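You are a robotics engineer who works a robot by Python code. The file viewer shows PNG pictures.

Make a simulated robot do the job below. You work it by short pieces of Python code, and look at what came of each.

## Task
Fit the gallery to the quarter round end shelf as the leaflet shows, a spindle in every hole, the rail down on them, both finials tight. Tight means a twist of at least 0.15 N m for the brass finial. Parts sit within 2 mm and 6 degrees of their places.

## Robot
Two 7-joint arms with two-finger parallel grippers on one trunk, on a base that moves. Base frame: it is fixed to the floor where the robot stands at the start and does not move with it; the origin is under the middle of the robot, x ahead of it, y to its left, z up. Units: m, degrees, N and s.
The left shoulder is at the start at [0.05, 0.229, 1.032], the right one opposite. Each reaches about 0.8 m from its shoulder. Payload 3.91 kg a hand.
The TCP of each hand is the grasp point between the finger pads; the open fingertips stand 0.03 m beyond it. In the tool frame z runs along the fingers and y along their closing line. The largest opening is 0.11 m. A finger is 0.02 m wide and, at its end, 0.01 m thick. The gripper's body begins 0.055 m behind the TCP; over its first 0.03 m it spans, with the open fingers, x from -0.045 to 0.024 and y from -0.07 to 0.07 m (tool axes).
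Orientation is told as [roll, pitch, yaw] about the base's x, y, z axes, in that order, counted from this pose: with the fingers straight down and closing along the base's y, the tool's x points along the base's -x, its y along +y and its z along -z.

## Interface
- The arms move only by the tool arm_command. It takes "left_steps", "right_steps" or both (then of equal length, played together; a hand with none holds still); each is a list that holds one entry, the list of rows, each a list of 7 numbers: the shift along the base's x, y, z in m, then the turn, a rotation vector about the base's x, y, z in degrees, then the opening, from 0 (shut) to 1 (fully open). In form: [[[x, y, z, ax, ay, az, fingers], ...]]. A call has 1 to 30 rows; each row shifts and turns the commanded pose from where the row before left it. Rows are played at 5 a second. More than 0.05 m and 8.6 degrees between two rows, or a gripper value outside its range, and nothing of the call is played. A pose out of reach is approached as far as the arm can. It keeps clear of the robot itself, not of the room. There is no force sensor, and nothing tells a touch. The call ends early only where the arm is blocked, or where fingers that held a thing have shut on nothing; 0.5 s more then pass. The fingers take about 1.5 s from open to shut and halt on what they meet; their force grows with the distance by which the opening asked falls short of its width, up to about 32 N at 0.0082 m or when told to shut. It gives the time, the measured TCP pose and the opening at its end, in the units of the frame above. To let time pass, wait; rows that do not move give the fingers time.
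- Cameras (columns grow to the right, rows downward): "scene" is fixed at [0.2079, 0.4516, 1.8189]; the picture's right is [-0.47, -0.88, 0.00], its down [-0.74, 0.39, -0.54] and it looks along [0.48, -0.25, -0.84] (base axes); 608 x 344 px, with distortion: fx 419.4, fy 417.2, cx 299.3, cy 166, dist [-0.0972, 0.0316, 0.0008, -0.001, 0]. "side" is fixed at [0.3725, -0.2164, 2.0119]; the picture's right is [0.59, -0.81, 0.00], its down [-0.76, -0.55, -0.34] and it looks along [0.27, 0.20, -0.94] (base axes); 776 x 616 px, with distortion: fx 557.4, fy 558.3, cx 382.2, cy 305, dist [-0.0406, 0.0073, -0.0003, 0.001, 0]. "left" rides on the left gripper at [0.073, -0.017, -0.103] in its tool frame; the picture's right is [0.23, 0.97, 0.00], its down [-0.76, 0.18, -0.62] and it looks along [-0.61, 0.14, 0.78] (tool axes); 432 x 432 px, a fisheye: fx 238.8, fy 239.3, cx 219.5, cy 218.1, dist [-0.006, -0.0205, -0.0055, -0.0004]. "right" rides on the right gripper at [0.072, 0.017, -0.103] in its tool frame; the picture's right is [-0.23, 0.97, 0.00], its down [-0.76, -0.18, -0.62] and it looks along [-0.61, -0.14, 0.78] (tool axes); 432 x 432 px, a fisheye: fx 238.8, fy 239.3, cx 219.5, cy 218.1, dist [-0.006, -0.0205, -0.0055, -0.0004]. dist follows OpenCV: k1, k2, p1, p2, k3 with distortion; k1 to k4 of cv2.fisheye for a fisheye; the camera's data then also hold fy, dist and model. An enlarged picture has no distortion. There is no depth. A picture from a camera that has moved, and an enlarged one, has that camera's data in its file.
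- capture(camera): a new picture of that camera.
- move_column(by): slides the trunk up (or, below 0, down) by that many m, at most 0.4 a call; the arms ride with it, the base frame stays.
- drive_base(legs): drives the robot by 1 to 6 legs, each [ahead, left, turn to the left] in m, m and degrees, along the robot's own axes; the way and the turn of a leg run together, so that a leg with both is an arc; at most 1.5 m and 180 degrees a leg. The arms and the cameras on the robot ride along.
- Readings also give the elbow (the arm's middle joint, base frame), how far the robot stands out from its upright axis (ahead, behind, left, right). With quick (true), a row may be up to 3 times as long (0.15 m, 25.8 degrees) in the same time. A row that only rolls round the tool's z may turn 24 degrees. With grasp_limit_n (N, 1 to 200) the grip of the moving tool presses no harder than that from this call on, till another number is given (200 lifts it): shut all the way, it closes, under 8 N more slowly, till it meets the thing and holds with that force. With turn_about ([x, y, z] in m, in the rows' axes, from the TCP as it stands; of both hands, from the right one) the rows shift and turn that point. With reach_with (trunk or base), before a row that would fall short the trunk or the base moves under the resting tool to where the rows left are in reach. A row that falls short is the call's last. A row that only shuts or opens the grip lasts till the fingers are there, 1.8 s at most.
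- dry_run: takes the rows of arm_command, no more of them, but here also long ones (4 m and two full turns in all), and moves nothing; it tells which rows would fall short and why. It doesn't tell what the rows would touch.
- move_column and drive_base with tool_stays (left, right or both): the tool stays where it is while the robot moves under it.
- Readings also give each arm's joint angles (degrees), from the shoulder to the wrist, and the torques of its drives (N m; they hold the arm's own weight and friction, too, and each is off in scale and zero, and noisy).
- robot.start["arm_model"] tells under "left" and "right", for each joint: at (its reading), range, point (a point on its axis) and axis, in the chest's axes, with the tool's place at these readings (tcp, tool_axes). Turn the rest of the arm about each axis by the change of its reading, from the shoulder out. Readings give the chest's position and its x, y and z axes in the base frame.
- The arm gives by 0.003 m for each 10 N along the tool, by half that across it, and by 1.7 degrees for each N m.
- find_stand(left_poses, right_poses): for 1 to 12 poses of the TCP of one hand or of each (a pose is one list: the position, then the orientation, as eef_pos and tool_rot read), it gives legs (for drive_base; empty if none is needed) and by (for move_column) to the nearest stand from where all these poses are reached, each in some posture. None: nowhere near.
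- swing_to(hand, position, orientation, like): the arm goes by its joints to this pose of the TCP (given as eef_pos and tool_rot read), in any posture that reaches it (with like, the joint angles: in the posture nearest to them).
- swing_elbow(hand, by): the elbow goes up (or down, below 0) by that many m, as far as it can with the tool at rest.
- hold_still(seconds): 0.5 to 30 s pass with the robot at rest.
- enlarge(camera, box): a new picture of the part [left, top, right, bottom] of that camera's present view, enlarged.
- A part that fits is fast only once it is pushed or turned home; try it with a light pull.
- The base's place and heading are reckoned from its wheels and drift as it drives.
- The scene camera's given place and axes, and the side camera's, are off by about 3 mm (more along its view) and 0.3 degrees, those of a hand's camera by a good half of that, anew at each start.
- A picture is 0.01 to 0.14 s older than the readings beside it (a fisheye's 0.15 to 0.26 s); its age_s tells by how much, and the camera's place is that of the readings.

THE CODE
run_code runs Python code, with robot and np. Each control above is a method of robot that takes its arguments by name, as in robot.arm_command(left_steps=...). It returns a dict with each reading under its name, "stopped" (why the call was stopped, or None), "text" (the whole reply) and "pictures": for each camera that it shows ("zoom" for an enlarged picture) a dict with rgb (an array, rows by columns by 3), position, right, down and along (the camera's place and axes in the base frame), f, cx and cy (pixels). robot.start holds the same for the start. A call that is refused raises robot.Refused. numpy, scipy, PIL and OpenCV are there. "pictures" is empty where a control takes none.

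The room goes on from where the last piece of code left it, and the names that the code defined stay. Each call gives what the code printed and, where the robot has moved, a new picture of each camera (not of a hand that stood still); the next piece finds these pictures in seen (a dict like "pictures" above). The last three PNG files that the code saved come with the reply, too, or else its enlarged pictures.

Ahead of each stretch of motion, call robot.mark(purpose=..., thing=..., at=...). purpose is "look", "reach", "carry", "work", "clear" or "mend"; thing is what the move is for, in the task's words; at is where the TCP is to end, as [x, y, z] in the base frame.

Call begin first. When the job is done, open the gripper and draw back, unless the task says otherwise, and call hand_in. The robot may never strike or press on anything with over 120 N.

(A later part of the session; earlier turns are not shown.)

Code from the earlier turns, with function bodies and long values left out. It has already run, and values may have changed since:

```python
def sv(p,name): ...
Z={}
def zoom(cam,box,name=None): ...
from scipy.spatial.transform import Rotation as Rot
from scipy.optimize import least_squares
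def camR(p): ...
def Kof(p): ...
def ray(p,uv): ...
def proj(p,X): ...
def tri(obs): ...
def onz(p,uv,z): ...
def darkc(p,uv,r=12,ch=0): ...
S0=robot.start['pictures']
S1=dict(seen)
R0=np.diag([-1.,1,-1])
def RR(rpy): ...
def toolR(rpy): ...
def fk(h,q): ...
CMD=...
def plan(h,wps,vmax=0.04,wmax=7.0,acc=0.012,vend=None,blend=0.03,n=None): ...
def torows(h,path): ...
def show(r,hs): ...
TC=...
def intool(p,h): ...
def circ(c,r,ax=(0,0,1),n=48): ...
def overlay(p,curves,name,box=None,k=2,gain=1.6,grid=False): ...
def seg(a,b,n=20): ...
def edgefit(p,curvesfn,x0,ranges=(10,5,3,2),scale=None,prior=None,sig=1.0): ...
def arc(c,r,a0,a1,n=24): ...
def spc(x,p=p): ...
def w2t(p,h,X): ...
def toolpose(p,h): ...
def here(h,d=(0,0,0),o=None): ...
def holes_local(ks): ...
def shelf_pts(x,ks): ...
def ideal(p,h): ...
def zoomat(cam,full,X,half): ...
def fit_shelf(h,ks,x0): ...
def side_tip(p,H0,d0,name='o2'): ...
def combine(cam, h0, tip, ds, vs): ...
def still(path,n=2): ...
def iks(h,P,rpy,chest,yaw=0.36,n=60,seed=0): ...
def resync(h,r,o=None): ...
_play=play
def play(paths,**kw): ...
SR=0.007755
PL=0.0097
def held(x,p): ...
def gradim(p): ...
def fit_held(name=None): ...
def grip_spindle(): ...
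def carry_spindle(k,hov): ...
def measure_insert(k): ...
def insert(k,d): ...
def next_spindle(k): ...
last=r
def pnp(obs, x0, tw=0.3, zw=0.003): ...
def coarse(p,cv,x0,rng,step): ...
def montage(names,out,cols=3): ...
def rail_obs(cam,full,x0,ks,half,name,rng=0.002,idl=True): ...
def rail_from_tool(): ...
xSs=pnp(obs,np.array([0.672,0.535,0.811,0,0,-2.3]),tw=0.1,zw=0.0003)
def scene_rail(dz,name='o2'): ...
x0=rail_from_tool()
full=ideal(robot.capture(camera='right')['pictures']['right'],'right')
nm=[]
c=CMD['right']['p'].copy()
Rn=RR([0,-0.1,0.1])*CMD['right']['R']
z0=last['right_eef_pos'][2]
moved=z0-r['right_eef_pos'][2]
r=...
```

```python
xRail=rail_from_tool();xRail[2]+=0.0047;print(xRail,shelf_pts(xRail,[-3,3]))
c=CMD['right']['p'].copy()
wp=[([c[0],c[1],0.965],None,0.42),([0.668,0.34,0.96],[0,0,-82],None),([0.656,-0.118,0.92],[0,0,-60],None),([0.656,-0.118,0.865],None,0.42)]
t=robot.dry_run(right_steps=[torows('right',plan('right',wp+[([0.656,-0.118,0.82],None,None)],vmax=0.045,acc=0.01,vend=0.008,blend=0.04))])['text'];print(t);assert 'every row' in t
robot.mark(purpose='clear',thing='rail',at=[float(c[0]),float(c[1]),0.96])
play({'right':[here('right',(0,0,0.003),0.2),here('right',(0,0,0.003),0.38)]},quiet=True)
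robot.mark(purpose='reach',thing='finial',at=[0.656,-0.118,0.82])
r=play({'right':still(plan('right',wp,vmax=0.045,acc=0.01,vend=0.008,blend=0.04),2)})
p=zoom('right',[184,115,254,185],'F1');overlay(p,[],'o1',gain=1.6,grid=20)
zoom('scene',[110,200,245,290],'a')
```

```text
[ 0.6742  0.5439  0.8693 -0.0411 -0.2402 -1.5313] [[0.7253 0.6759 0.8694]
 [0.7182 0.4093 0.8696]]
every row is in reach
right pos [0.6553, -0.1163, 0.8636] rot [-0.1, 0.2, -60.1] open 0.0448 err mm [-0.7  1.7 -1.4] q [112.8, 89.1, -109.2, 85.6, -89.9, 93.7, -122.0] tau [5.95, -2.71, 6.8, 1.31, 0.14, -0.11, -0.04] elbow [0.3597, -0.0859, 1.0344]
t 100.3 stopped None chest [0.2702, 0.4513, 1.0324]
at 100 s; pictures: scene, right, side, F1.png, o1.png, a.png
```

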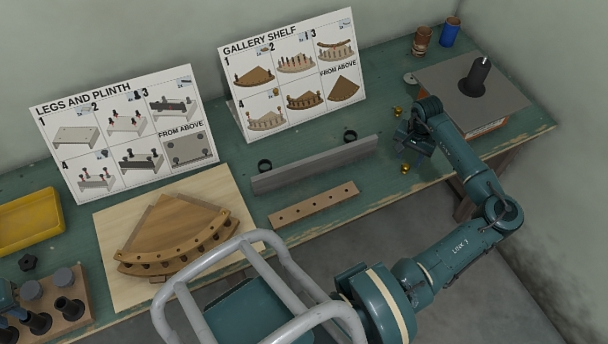

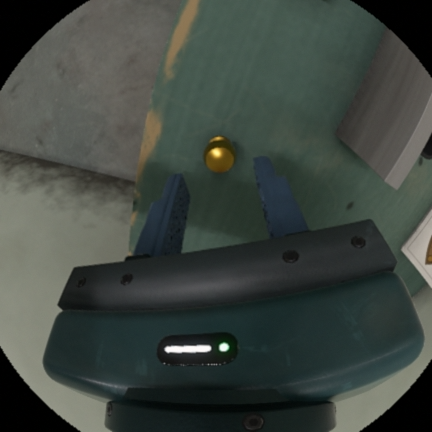

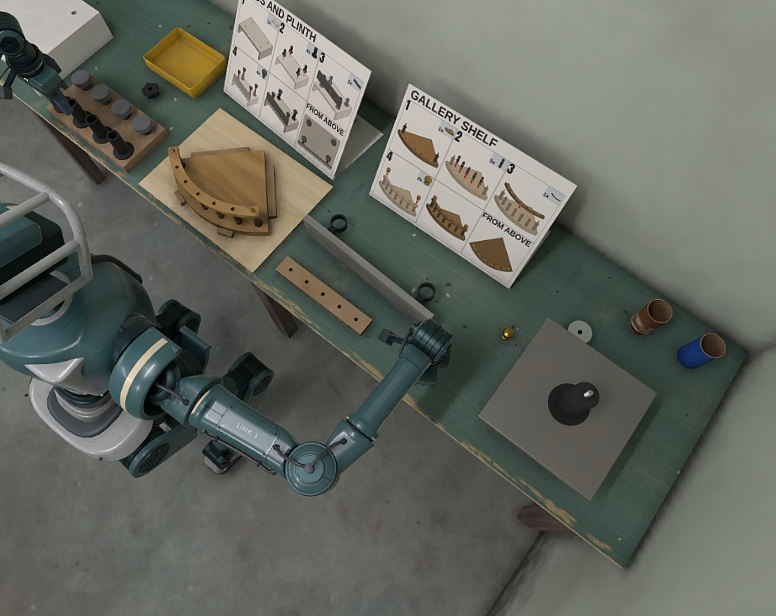

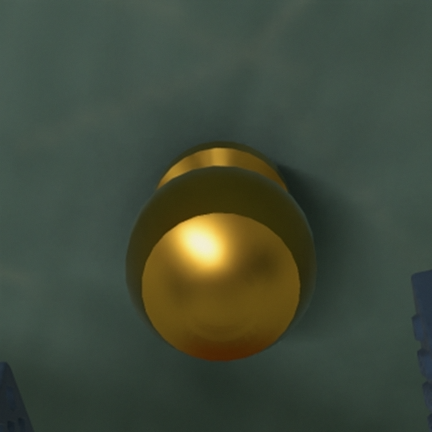

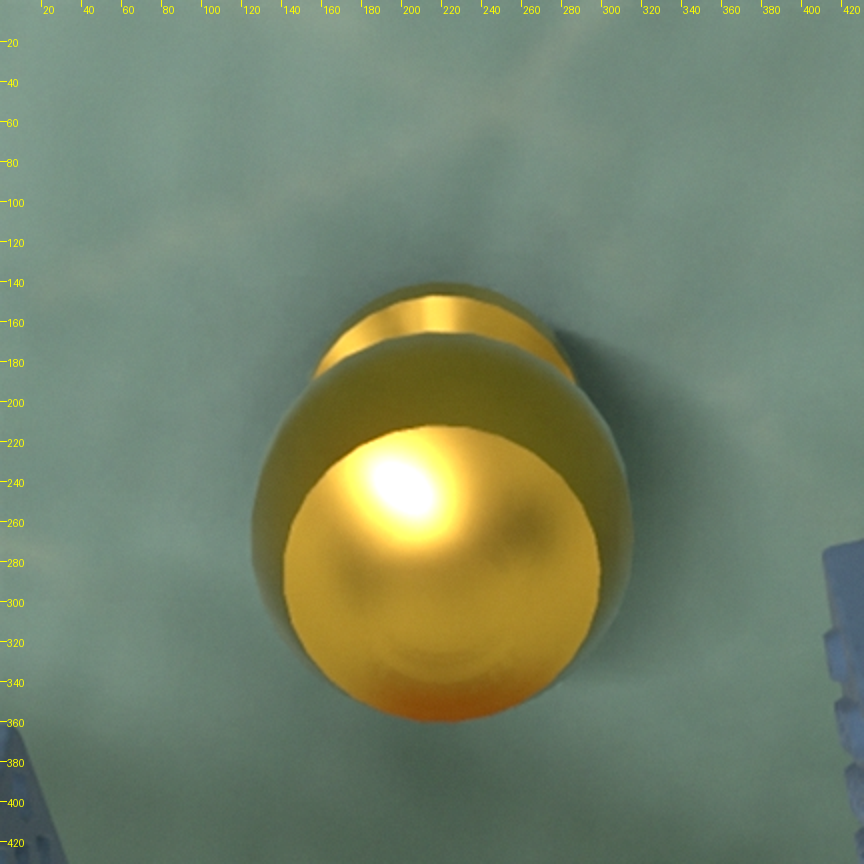

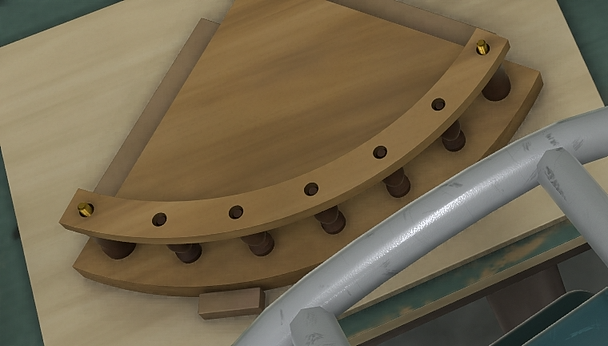

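```python
overlay(S1['right'],[],'t1',box=[120,175,160,215],k=10,gain=2,grid=5)
overlay(S1['right'],[],'t2',box=[290,138,330,178],k=10,gain=2,grid=5)
overlay(S0['right'],[],'t3',box=[120,175,160,215],k=10,gain=2,grid=5)
overlay(S0['right'],[],'t4',box=[290,138,330,178],k=10,gain=2,grid=5)
montage(['t1','t2','t3','t4'],'o1',2)
p=zoom('scene',[385,153,425,183],'Fs');overlay(p,[],'t1',box=[254,123,354,223],k=6,gain=1.8,grid=10)
p=Z['fin_side'];overlay(p,[],'t2',box=[55,405,155,505],k=6,gain=1.8,grid=10)
montage(['t1','t2'],'o2',2)
for n,a in [('rf1',(285,94.5)),('rf1',(340,239)),('rf2',(120.5,95))]: print(onz(intool(Z[n],'right'),a,0.03)*1000)
```

```text
[  9.8157 -23.2048  30.    ]
[ -9.0249 -23.1338  30.    ]
[ 9.8027 24.7772 30.    ]
at 100 s; pictures: o1.png, Fs.png, o2.png
```

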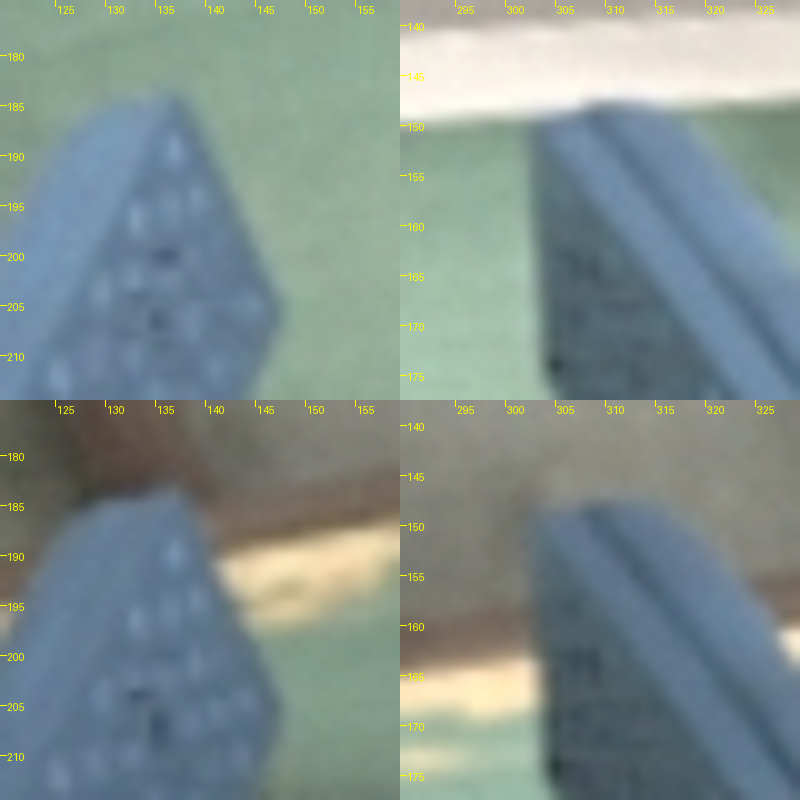

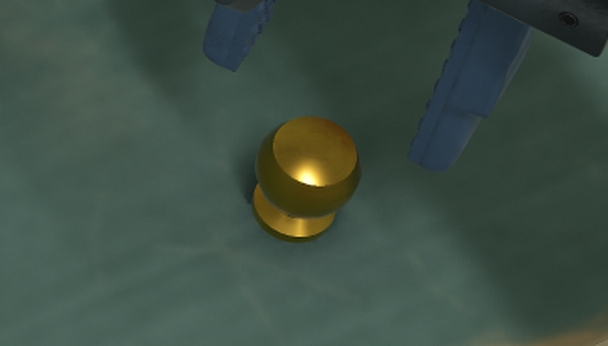

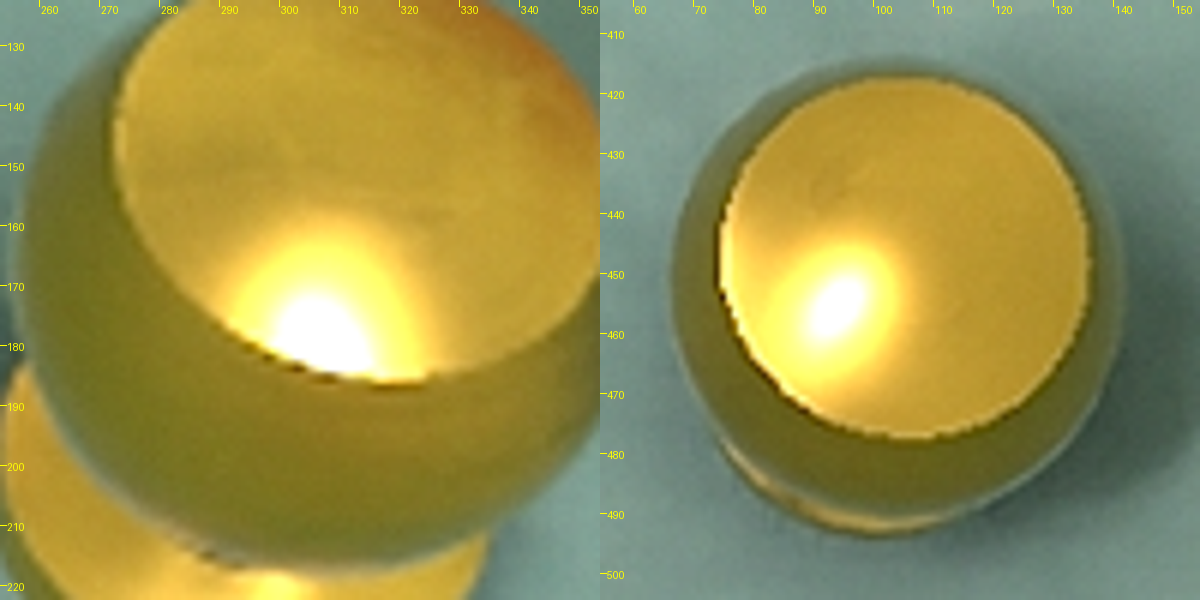

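```python
pt=intool(S1['right'],'right')
for a in [(137.7,183.5),(147.8,205),(302.4,149.3),(303.8,175.5)]: print(onz(pt,a,0.03)*1000)
def fincv(p,b,sh,tilt=(0,0),base=55):
    rb,hb,rc,hc_=sh;b=np.array(b,float);a=np.degrees(np.arctan2(p['position'][1]-b[1],p['position'][0]-b[0]))
    return [arc(b,rb,a-base*0.8,a+base*0.8,20),arc(b+[0,0,hb],rb,a-base,a+base,24),arc(b+[tilt[0],tilt[1],hc_],rc,a-125,a+125,50)]
p=Z['Fs'];X=onz(p,(294,208),0.780)
y,res=edgefit(p,lambda y:fincv(p,[y[0],y[1],0.780],y[2:],base=75),[X[0],X[1],0.0105,0.002,0.0105,0.027],ranges=(5,2.5,2,1.5),sig=0.7);print('scene',y*1000,res)
overlay(p,fincv(p,[y[0],y[1],0.780],y[2:],base=75),'t1',box=[235,105,385,255],k=3.5,gain=1.6);FS=y[2:].copy()
p=Z['fin_side'];X=onz(p,(105,447),0.780+FS[3])
y,res=edgefit(p,lambda y:fincv(p,[y[0],y[1],0.780],[FS[0],FS[1],y[2],FS[3]])[2:],[X[0],X[1],0.0105],ranges=(2.5,2),sig=0.7);print('side',y*1000,res)
p=ideal(Z['F1'],'right');X=onz(p,(220.5,285.5),0.776+FS[3])
y,res=edgefit(p,lambda y:fincv(p,[y[0],y[1],0.776],y[2:]),np.r_[X[:2],FS],ranges=(4,2.5,2,1.5),sig=0.8);print('hand',y*1000,res)
overlay(p,fincv(p,[y[0],y[1],0.776],y[2:]),'t2',box=[100,125,345,370],k=2.2,gain=1.6)
montage(['t1','t2'],'o1',2)
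```

```text
[ 10.3012 -53.5968  30.    ]
[ -7.8682 -53.6334  30.    ]
[10.1791 54.7974 30.    ]
[-8.6993 54.7273 30.    ]
scene [ 643.7596 -128.4146   10.5898   -0.0045   10.5451   24.183 ] 0.11007329311423873
side [ 647.448  -124.6446   10.4965] 0.08138482792407717
hand [ 657.0173 -120.4016   10.483     0.0055   10.6536   24.7393] 0.16741774191329611
at 100 s; pictures: o1.png
```

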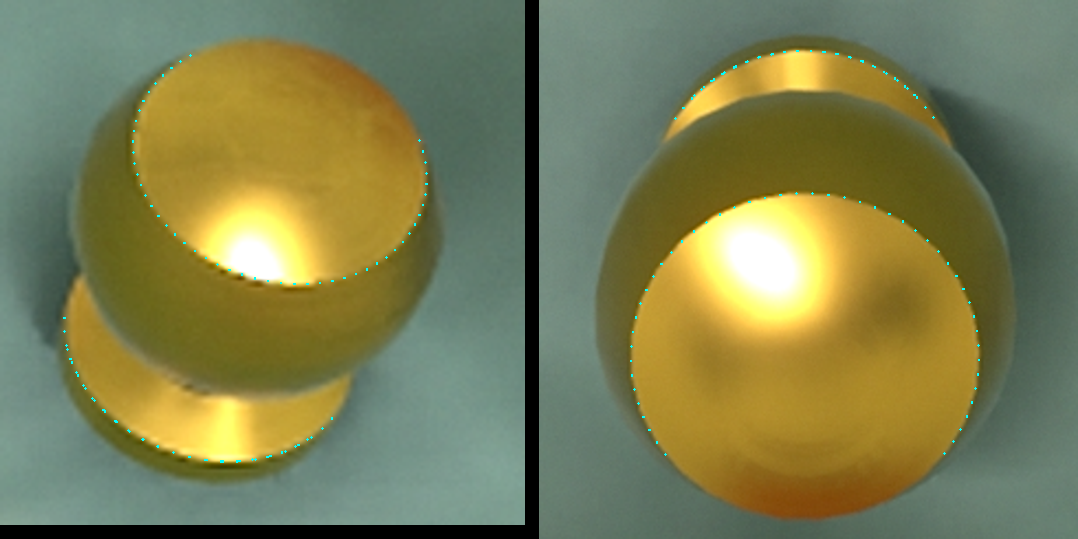

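```python
TC['right']['position']=np.array([0.0744,0.0167,-0.1073])
xRail[:3]+=[-0.0003,0.0019,0.0043]
FR=0.0105;FB=0.0024;FH=0.0267
def fcv(p,x,base=50):
    b=np.array(x[:3]);a=np.degrees(np.arctan2(p['position'][1]-b[1],p['position'][0]-b[0]))
    ax=np.array([x[3],x[4],FH]);ax/=np.linalg.norm(ax);R=Rot.align_vectors([ax],[[0,0,1]])[0]
    return [R.apply(arc([0,0,FB],FR,a-base,a+base,30))+b,R.apply(arc([0,0,FH],FR,a-110,a+110,50))+b]
def fit_fin(b0,name='o1',rng=0.004,upright=True,zw=0.003):
    full=ideal(S1['right'],'right');p=ideal(zoomat('right',full,np.array(b0)+[0,0,0.014],36),'right')
    y=coarse(p,lambda y:fcv(p,[y[0],y[1],b0[2],0,0]),b0,rng,0.0004) if rng else b0[:2]
    w=1e5 if upright else 100
    x,res=edgefit(p,lambda x:fcv(p,x),np.r_[y,b0[2],0,0],ranges=(6,4,2.5,2),sig=0.8,prior=lambda x:[x[3]*w,x[4]*w,(x[2]-b0[2])/zw])
    c=CMD['right'];Rt=c['R'].as_matrix()@R0
    print('  finial foot',x[:3]*1000,'rel',(x[:3]-c['p'])*1000,'tool',Rt.T@(x[:3]-c['p'])*1000,'tilt deg',np.degrees(x[3:]/FH).round(2),round(res,2))
    if name: overlay(p,fcv(p,x),name,k=1.5,gain=1.5)
    return x
xf=fit_fin(np.array([0.656,-0.119,0.780]))
r=play({'right':still(plan('right',[([xf[0],xf[1],xf[2]+0.0375],None,0.38)],vmax=0.018,acc=0.008,vend=0.005),2)})
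xf2=fit_fin(xf[:3])
```

```text
finial foot [ 655.5595 -117.9339  780.7146] rel [ -0.4405   0.0661 -84.2854] tool [ 0.2775 -0.3485 84.2854] tilt deg [-0.    0.01] 0.3
right pos [0.6556, -0.1173, 0.8167] rot [-0.1, 0.2, -60.1] open 0.0418 err mm [ 0.   0.6 -1.5] q [107.2, 89.2, -112.0, 85.3, -89.3, 85.4, -122.3] tau [6.63, -1.48, 6.82, 1.16, 0.14, -0.05, -0.03] elbow [0.355, -0.0847, 1.0304]
t 102.0 stopped None chest [0.2702, 0.4513, 1.0324]
  finial foot [ 655.8972 -116.3883  780.8054] rel [  0.3378   1.5456 -37.4092] tool [ 1.1697  1.0653 37.4092] tilt deg [-0.    0.01] 0.32
at 102 s; pictures: scene, right, side, o1.png
```

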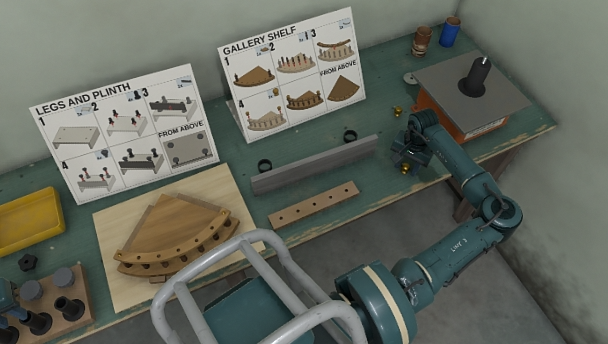

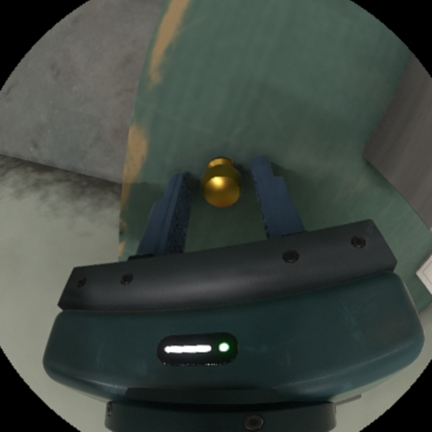

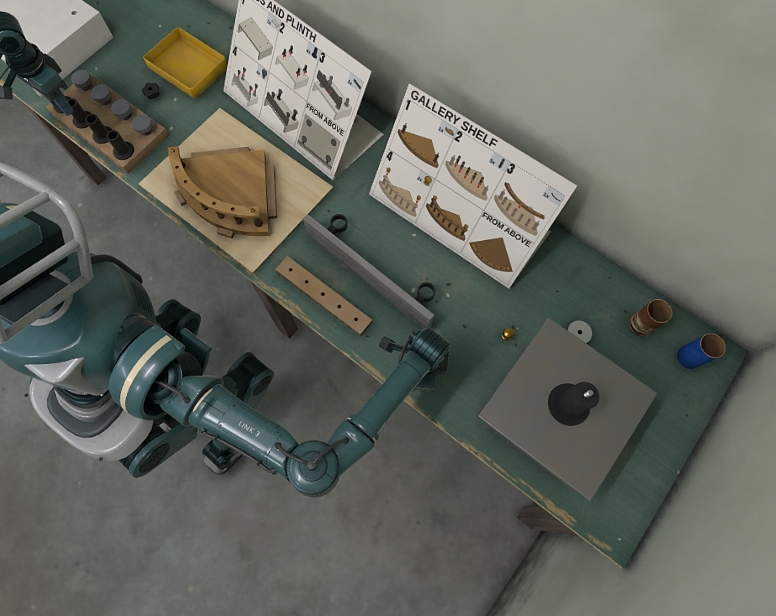

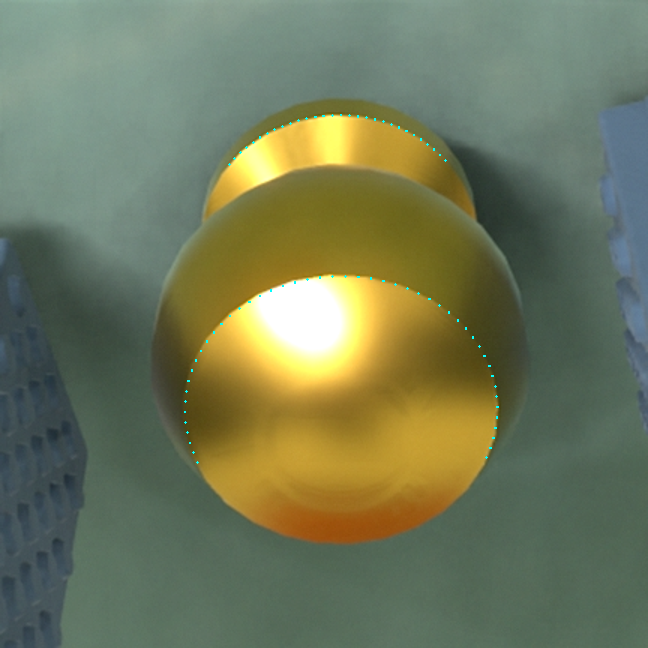

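```python
d=np.array([0.0003,0.0014,0])
r=play({'right':[here('right',d,0.34),here('right',d,0.29),here('right',d,0.0)]},grasp_limit_n=16)
xf3=fit_fin(CMD['right']['p']-[0,0,0.0374],upright=False,rng=0.002)
ST=shelf_pts(xRail,[-3,3]);print(ST)
c=CMD['right']['p'].copy()
wpF=[([c[0],c[1],0.90],[0,0,-55],None),([0.69,0.25,0.965],[0,0,10],None),([ST[1][0],ST[1][1],0.965],[0,0,40],None),([ST[1][0],ST[1][1],0.946],None,None)]
pr=plan('right',wpF,vmax=0.042,acc=0.009,vend=0.007,blend=0.04);print(len(pr));_play({'right':pr},dry=True)
```

```text
right pos [0.6562, -0.116, 0.8176] rot [-0.1, 0.2, -60.1] open 0.0249 err mm [ 0.3  0.5 -0.6] q [107.0, 89.0, -111.9, 85.3, -89.2, 85.3, -122.1] tau [6.24, -1.92, 6.94, 0.94, 0.15, -0.11, -0.03] elbow [0.3612, -0.0827, 1.0294]
t 103.6 stopped None chest [0.2702, 0.4513, 1.0324]
  finial foot [ 655.3045 -115.6283  781.3577] rel [ -0.555    0.9057 -36.8569] tool [ 1.0618 -0.0278 36.8569] tilt deg [-0.28  0.28] 0.1
[[0.725  0.6778 0.8737]
 [0.7179 0.4112 0.8739]]
21
every row is in reach
at 104 s; pictures: scene, right, side, o1.png
```

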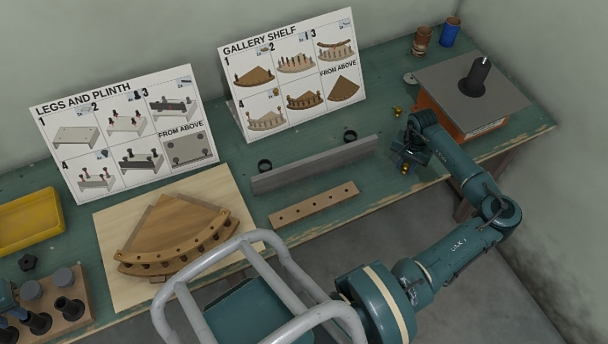

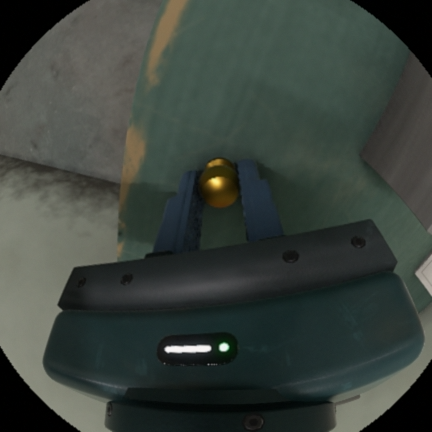

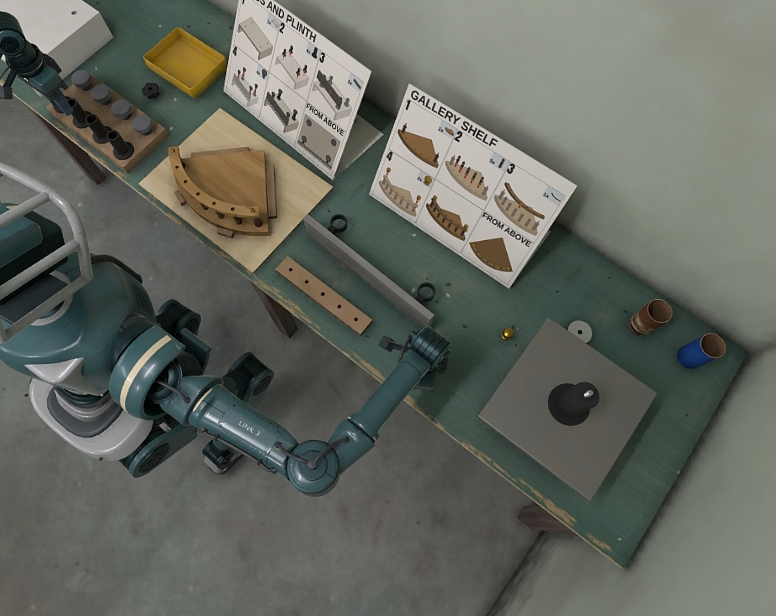

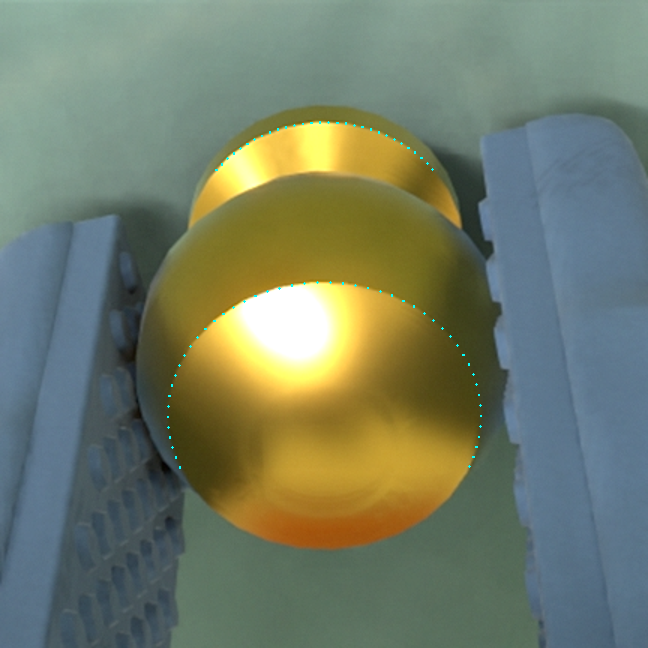

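```python
robot.mark(purpose='carry',thing='finial',at=[float(ST[1][0]),float(ST[1][1]),0.918])
wpF=[([c[0],c[1],0.90],[0,0,-55],None),([0.69,0.25,0.97],[0,0,10],None),([ST[1][0]+0.0005,ST[1][1]+0.0005,0.968],[0,0,38],None),([ST[1][0]+0.0005,ST[1][1]+0.0005,0.951],[0,0,40],None)]
r=play({'right':still(plan('right',wpF,vmax=0.042,acc=0.009,vend=0.007,blend=0.04),2)})
print([l for l in r['text'].split('\n') if 'allow' in l])
xf4=fit_fin(CMD['right']['p']-[0,0,0.037],upright=False,rng=0.002)
full=ideal(S1['right'],'right');p=ideal(zoomat('right',full,ST[1]+[0,0,0.005],34),'right');Z['st']=p;overlay(p,[circ(ST[1],0.00455,n=20),circ(ST[1]+[0,0,0.01],0.002,n=12)],'o2',k=2,gain=1.5,grid=20)
zoom('scene',[200,170,260,230],'Sf')
```

```text
right pos [0.7191, 0.4133, 0.9499] rot [0.1, 0.2, 39.9] open 0.0249 err mm [ 0.7  1.6 -1.1] q [108.8, 21.7, -94.8, 92.6, -72.3, 91.6, -148.1] tau [13.57, 2.1, 6.88, -1.19, 0.17, 0.04, -0.04] elbow [0.6063, 0.1338, 1.1266]
t 108.4 stopped None chest [0.2703, 0.4513, 1.0323]
["right joints allow a turn about the tool's z of: [350.0, -20.0]"]
  finial foot [717.5821 411.0549 914.1975] rel [ -0.8021  -0.6714 -36.8025] tool [ 1.0461  0.0012 36.8025] tilt deg [-0.29 -0.4 ] 0.11
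at 108 s; pictures: scene, right, side, o1.png, o2.png, Sf.png
```

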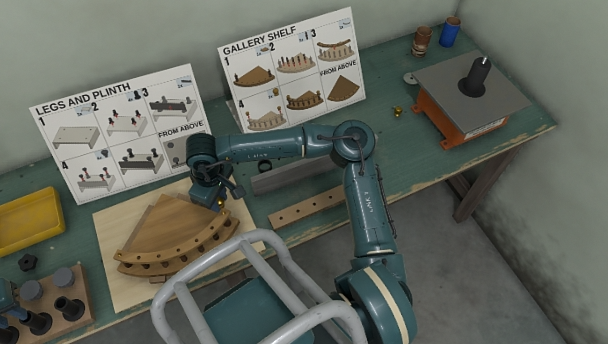

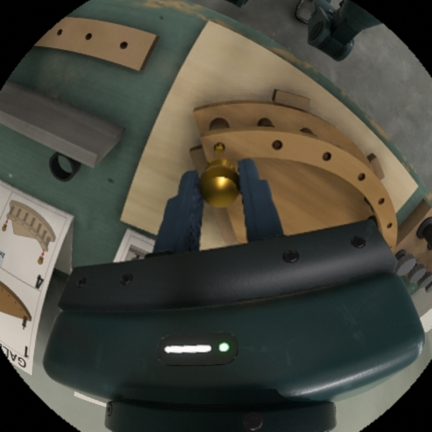

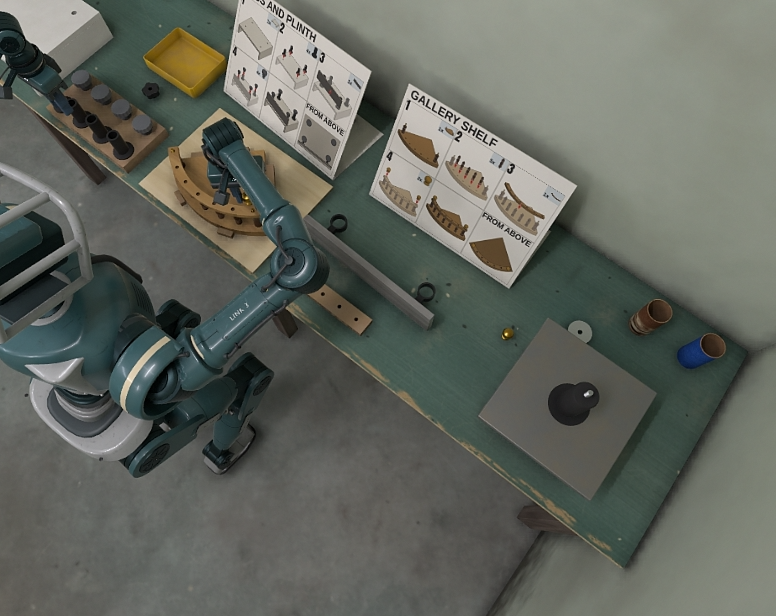

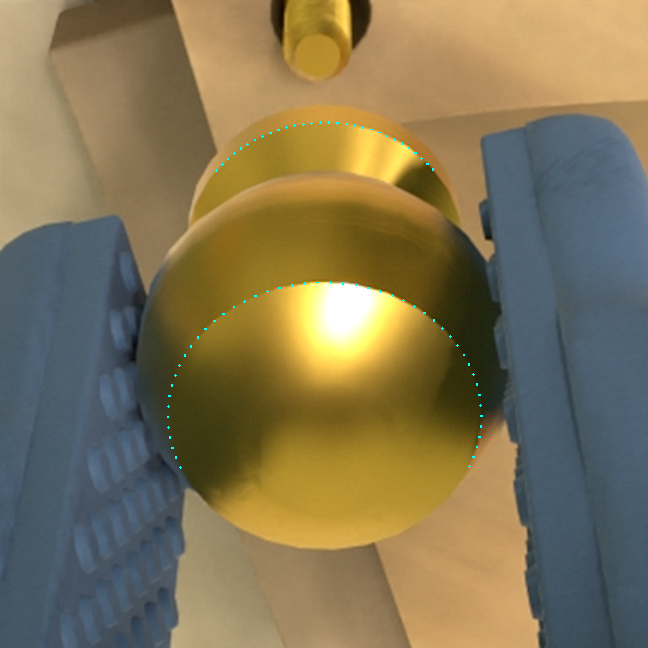

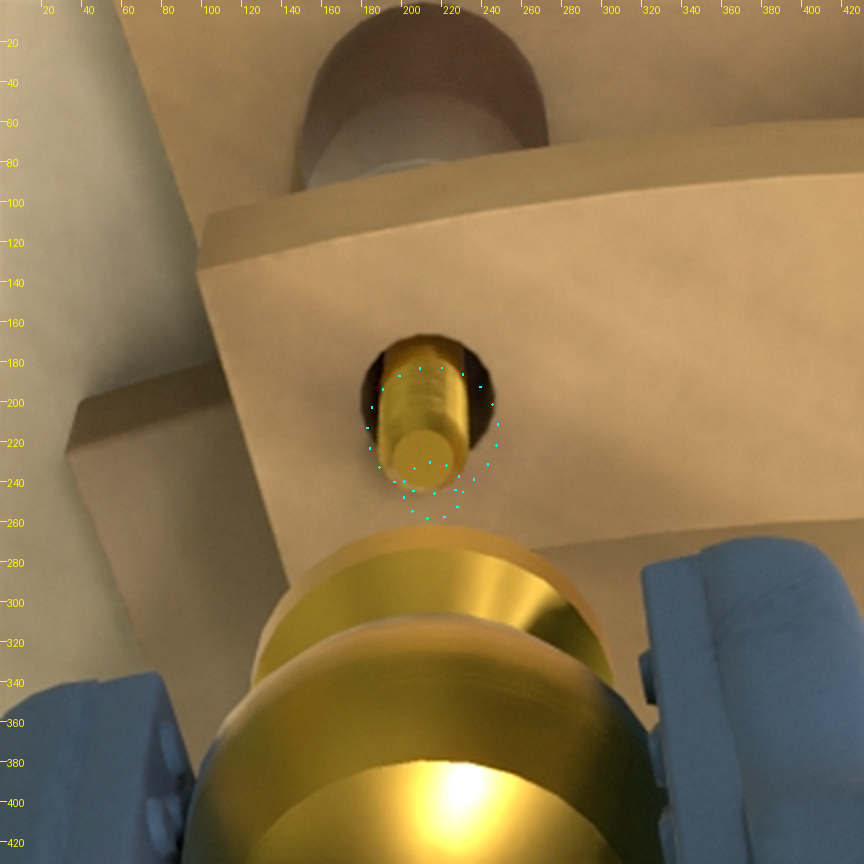

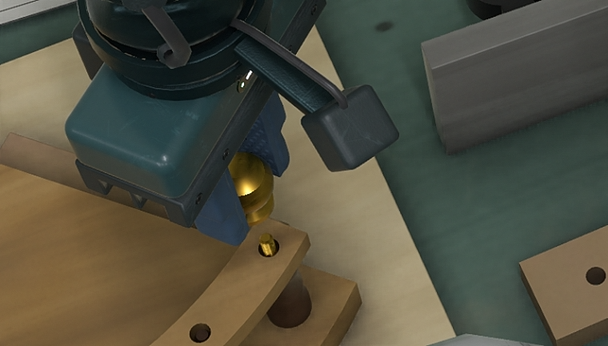

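```python
x0=xRail.copy();x0[:3]+=onz(Z['st'],(213,199),ST[1][2])-ST[1]
obs=rail_obs('right',full,x0,[3,2,1,0,-1],30,'o2',rng=0.0015)
xr=pnp(obs,x0,tw=0.2,zw=0.003);Hc=shelf_pts(xr,[3])[0];print('hole',Hc*1000)
p=Z['st']
T=onz(p,(211,229),Hc[2]+0.010);y,res=edgefit(p,lambda y:[arc([y[0],y[1],T[2]],y[2],0,350,30)],[T[0],T[1],0.002],ranges=(2,1.5),sig=0.7);T=np.r_[y[:2],T[2]];print('stud tip',T*1000,y[2],res)
print('need',(T-xf4[:3])*1000)
ps=zoomat('side',S0['side'],[0.717,0.402,0.90],26);Z['sf2']=ps;overlay(ps,[],'o1',box=[240,130,540,450],k=2.8,gain=1.6,grid=20)
overlay(Z['Sf'],[],'o3',box=[215,145,305,270],k=6,gain=1.6,grid=10)
```

```text
right 3 [716.019  409.8335] 0.27
  right 2 [691.3531 451.2415] 0.13
  right 1 [676.5451 497.2434] 0.3
  right 0 [672.3754 545.3756] 0.18
  right -1 [679.2248 593.5159] 0.1
  pose [672.2445 544.4608 874.6649] [ 0.1816  0.06   -1.6321] res mm [0.07 0.05 0.07 0.07 0.05]
hole [715.9617 409.8159 874.1924]
stud tip [716.0447 409.5966 884.1924] 0.001970801240723246 0.12156411886810792
need [ -1.5373  -1.4583 -30.0051]
at 108 s; pictures: o2.png, o1.png, o3.png
```

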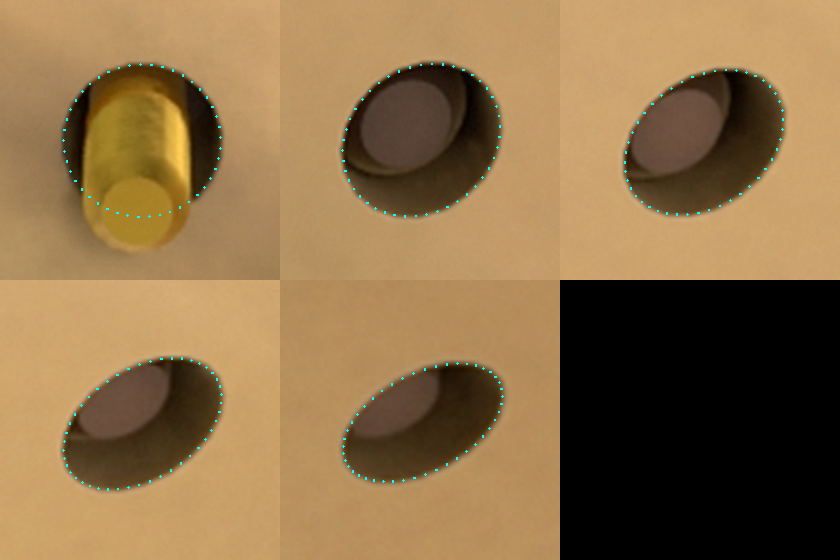

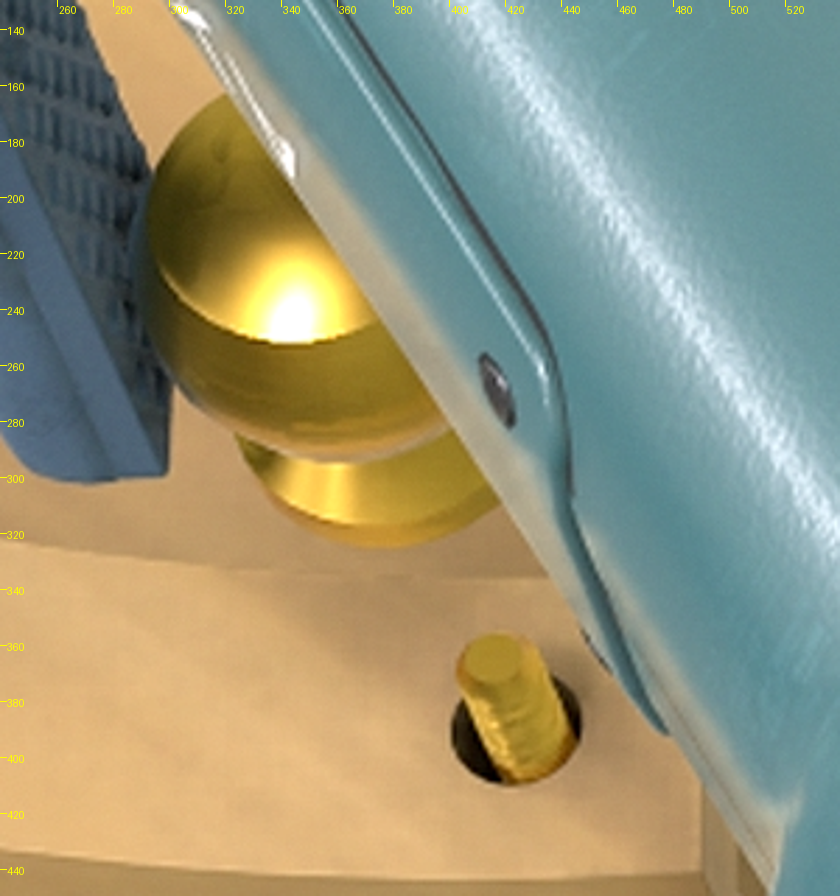

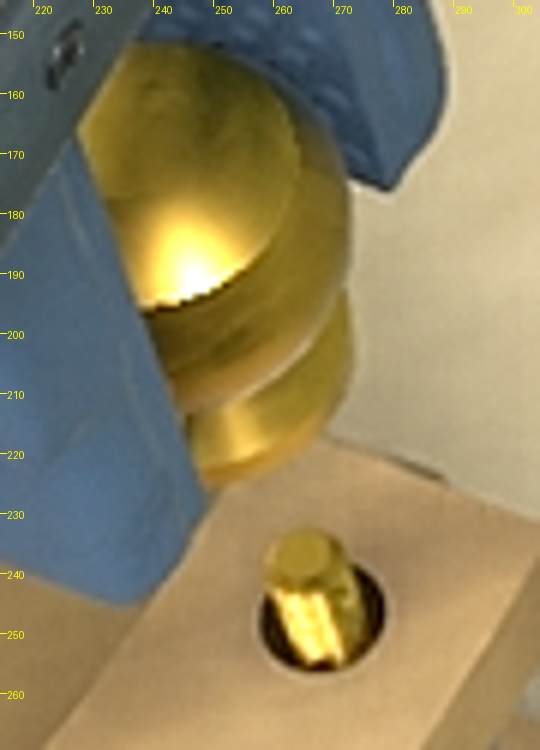

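```python
def fixed_rel(p,uvtip,d0,arcs):
    T=onz(p,uvtip,0.883)
    def cv(e):
        b=T+[e[0],e[1],d0[2]];a=np.degrees(np.arctan2(p['position'][1]-b[1],p['position'][0]-b[0]))
        return [arc(b+[0,0,FB],FR,a+arcs[0],a+arcs[1],20),arc(b+[0,0,FH],FR,a+arcs[2],a+arcs[3],40)]
    e,res=edgefit(p,cv,d0[:2],ranges=(3,2,1.5),sig=0.6);d=np.r_[e,d0[2]];v=T+d-p['position'];print(d*1000,res)
    return d,v/v[2],cv(e)+[circ(T,0.002,n=12)]
d0=xf4[:3]-T
d1,v1,c1=fixed_rel(Z['sf2'],(415.5,364),d0,(-55,20,-110,10));overlay(Z['sf2'],c1,'t1',box=[270,150,470,420],k=2.2,gain=1.4)
d2,v2,c2=fixed_rel(Z['Sf'],(264.7,236.5),d0,(-10,70,-20,110));overlay(Z['Sf'],c2,'t2',box=[215,145,305,270],k=4.7,gain=1.4)
montage(['t1','t2'],'o1')
t=np.linalg.lstsq(np.c_[v1,-v2],d2-d1,rcond=None)[0];print((d1+v1*t[0])*1000,(d2+v2*t[1])*1000)
```

```text
[ 1.5489  1.5207 30.0051] 0.10310160460910975
[ 1.6292  1.4751 30.0051] 0.09477970335194293
[ 1.5178  1.4649 30.1043] [ 1.5608  1.4819 30.1274]
at 108 s; pictures: o1.png
```

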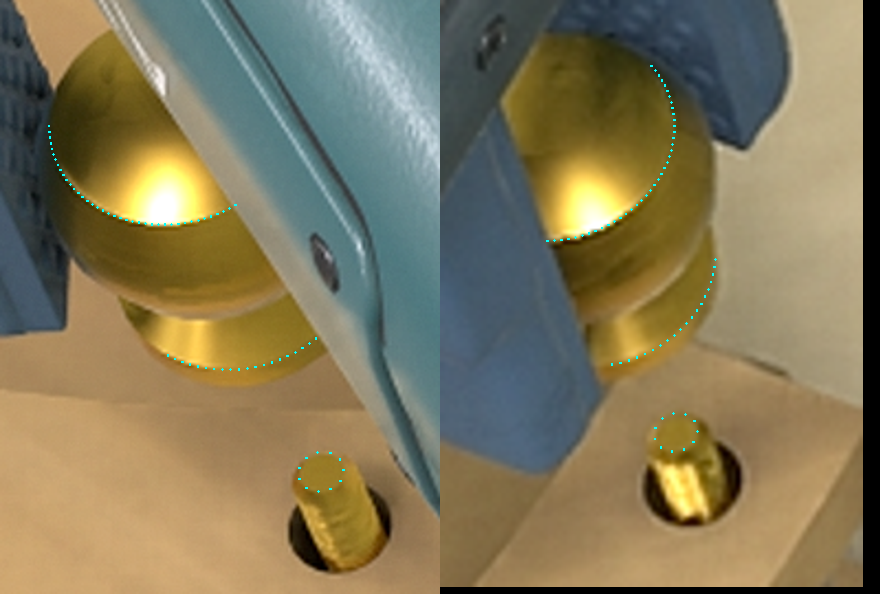

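```python
OFF=np.array([0.00105,0.0,0.0]);AX=T[:2].copy();TILT=RR([0,-0.1,0])
def spose(z,yaw,o=0.0,off=None):
    R=TILT*RR([0,0,yaw]);off=OFF if off is None else off
    return (np.r_[AX,z]-R.as_matrix()@R0@off,R,o)
ZTIP=0.951-0.0301;YAW=57
path=plan('right',[(spose(ZTIP+0.004,YAW)[0],spose(0,YAW)[1],None)],vmax=0.012,acc=0.007,vend=0.008)+[spose(ZTIP+dz,YAW) for dz in (0.001,-0.0015,-0.004)]
r=play({'right':still(path,2)})
def railfit(ks,x0,name='o2',rng=0.0015):
    full=ideal(S1['right'],'right');obs=rail_obs('right',full,x0,ks,30,name,rng=rng)
    return pnp(obs,x0,tw=0.15,zw=0.003)
xr_=railfit([2,1,0],xr);xf5=fit_fin(CMD['right']['p']-[0,0,0.037],upright=False,rng=0.002)
print('foot - hole',(xf5[:3]-shelf_pts(xr_,[3])[0])*1000)
zoom('scene',[200,170,260,230],'Sf')
```

```text
right pos [0.7163, 0.4105, 0.9161] rot [0.1, -0.1, 56.8] open 0.0249 err mm [-0.3  0.  -0.8] q [105.3, 22.9, -96.1, 95.6, -75.9, 88.4, -163.7] tau [13.64, 2.01, 6.7, -0.02, 0.39, 0.26, -0.05] elbow [0.6098, 0.1279, 1.1056]
t 110.3 stopped None chest [0.2704, 0.4514, 1.0326]
  right 2 [691.3027 451.0346] 0.19
  right 1 [676.4776 496.516 ] 0.1
  right 0 [673.797 545.919] 0.57
  pose [673.601  543.5067 876.4976] [ 0.0493 -0.0209 -2.6621] res mm [0.07 0.84 0.08]
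  finial foot [715.1584 408.7056 880.2311] rel [ -1.4582  -1.7716 -36.6699] tool [ 2.3148  0.3118 36.6673] tilt deg [1.08 0.72] 0.26
foot - hole [0.2674 0.6086 3.8308]
at 110 s; pictures: scene, right, side, o2.png, o1.png, Sf.png
```

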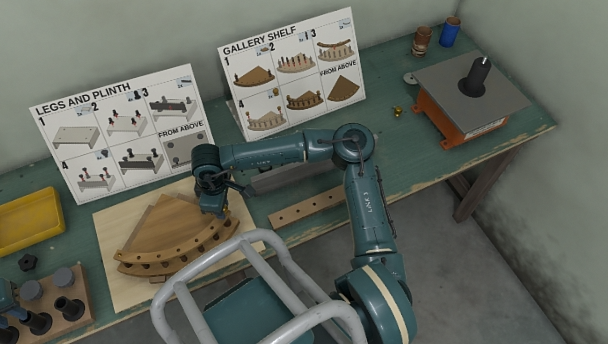

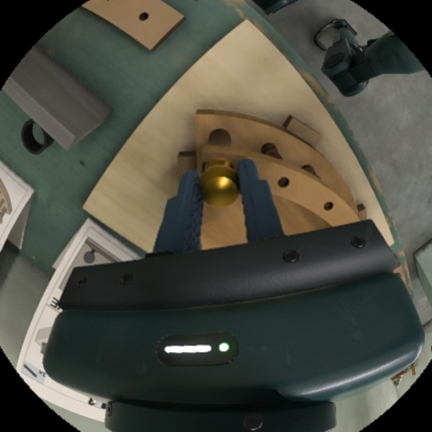

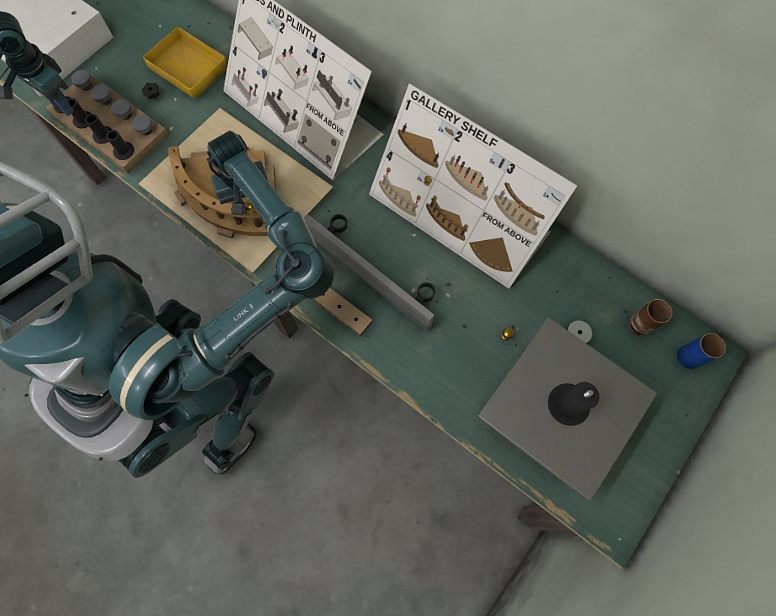

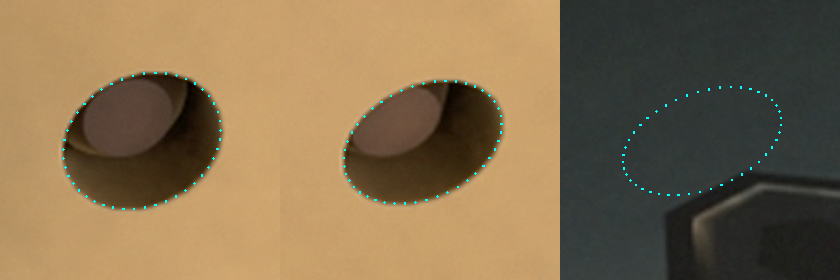

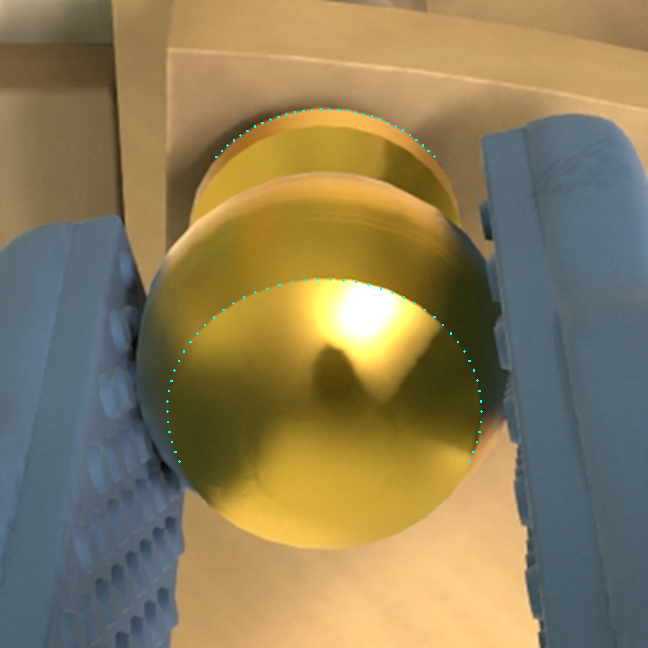

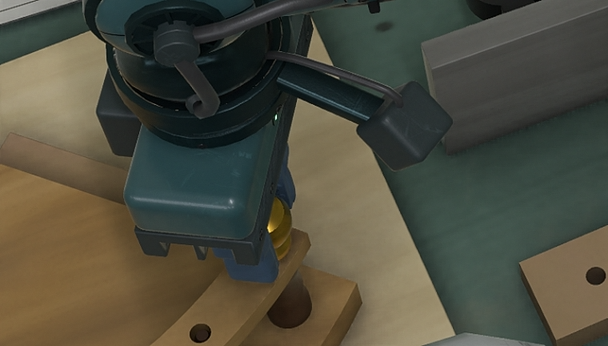

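```python
robot.mark(purpose='work',thing='finial',at=[float(AX[0]),float(AX[1]),0.911])
def turn(dyaw,dz,step=22,hold=2,**kw):
    global YAW
    n=int(np.ceil(abs(dyaw)/step));z0=CMD['right']['p'][2];o=CMD['right']['o']
    path=[spose(z0+dz*(i+1)/n,YAW+dyaw*(i+1)/n,o) for i in range(n)]
    r=play({'right':still(path,hold)},**kw);YAW+=dyaw;return r
try:
    r=turn(-88,-0.0025)
except robot.Refused as e:
    print('refused',e)
def vis_holes(x0,ks):
    full=ideal(S1['right'],'right');out=[]
    for k,X in zip(ks,shelf_pts(x0,ks)):
        u,v=proj(full,X)[0]
        if 15<u<417 and 15<v<255-(u-72)*0.15 and np.hypot(u-219,v-218)<225 and not (150<u<300 and v>148): out.append(k)
    return out
def gauge(k0=3,ks=(2,1,0)):
    ks=vis_holes(xr,ks)
    if not ks: print('no holes in view');return
    full=ideal(S1['right'],'right');obs=rail_obs('right',full,xr,ks,30,'o2',rng=0.002)
    def f(d):
        rr=[]
        for p,uv,k,_ in obs:
            X=shelf_pts(xr,[k])[0]+d;o,dd=ray(p,uv);v=X-o;rr+=list((v-dd*np.linalg.norm(v))/0.0001)
        return np.r_[rr,d[:2]/0.001,d[2]/0.01]
    d=least_squares(f,np.zeros(3),x_scale=1e-3).x;print('  rail seems shifted',d*1000,'TCP above rail',(CMD['right']['p'][2]-shelf_pts(xr,[k0])[0][2]-d[2])*1000)
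gauge();zoom('right',[184,140,256,212],'Rf');zoom('scene',[200,170,260,230],'Sf')
```

```text
right pos [0.7186, 0.4087, 0.9142] rot [0.0, -0.1, -30.9] open 0.0249 err mm [ 1.7 -0.4 -0.2] q [110.7, 22.1, -103.0, 95.9, -71.6, 83.5, -77.2] tau [13.9, 2.52, 6.52, -0.59, 0.2, -0.04, -0.05] elbow [0.6046, 0.1317, 1.1323]
t 111.6 stopped None chest [0.2702, 0.4513, 1.0324]
  right 2 [692.0211 451.8869] 0.23
  right 1 [678.7686 497.7395] 0.17
  rail seems shifted [ 1.75    1.0731 -0.7716] TCP above rail 40.98174860230172
at 112 s; pictures: scene, right, side, o2.png, Rf.png, Sf.png
```

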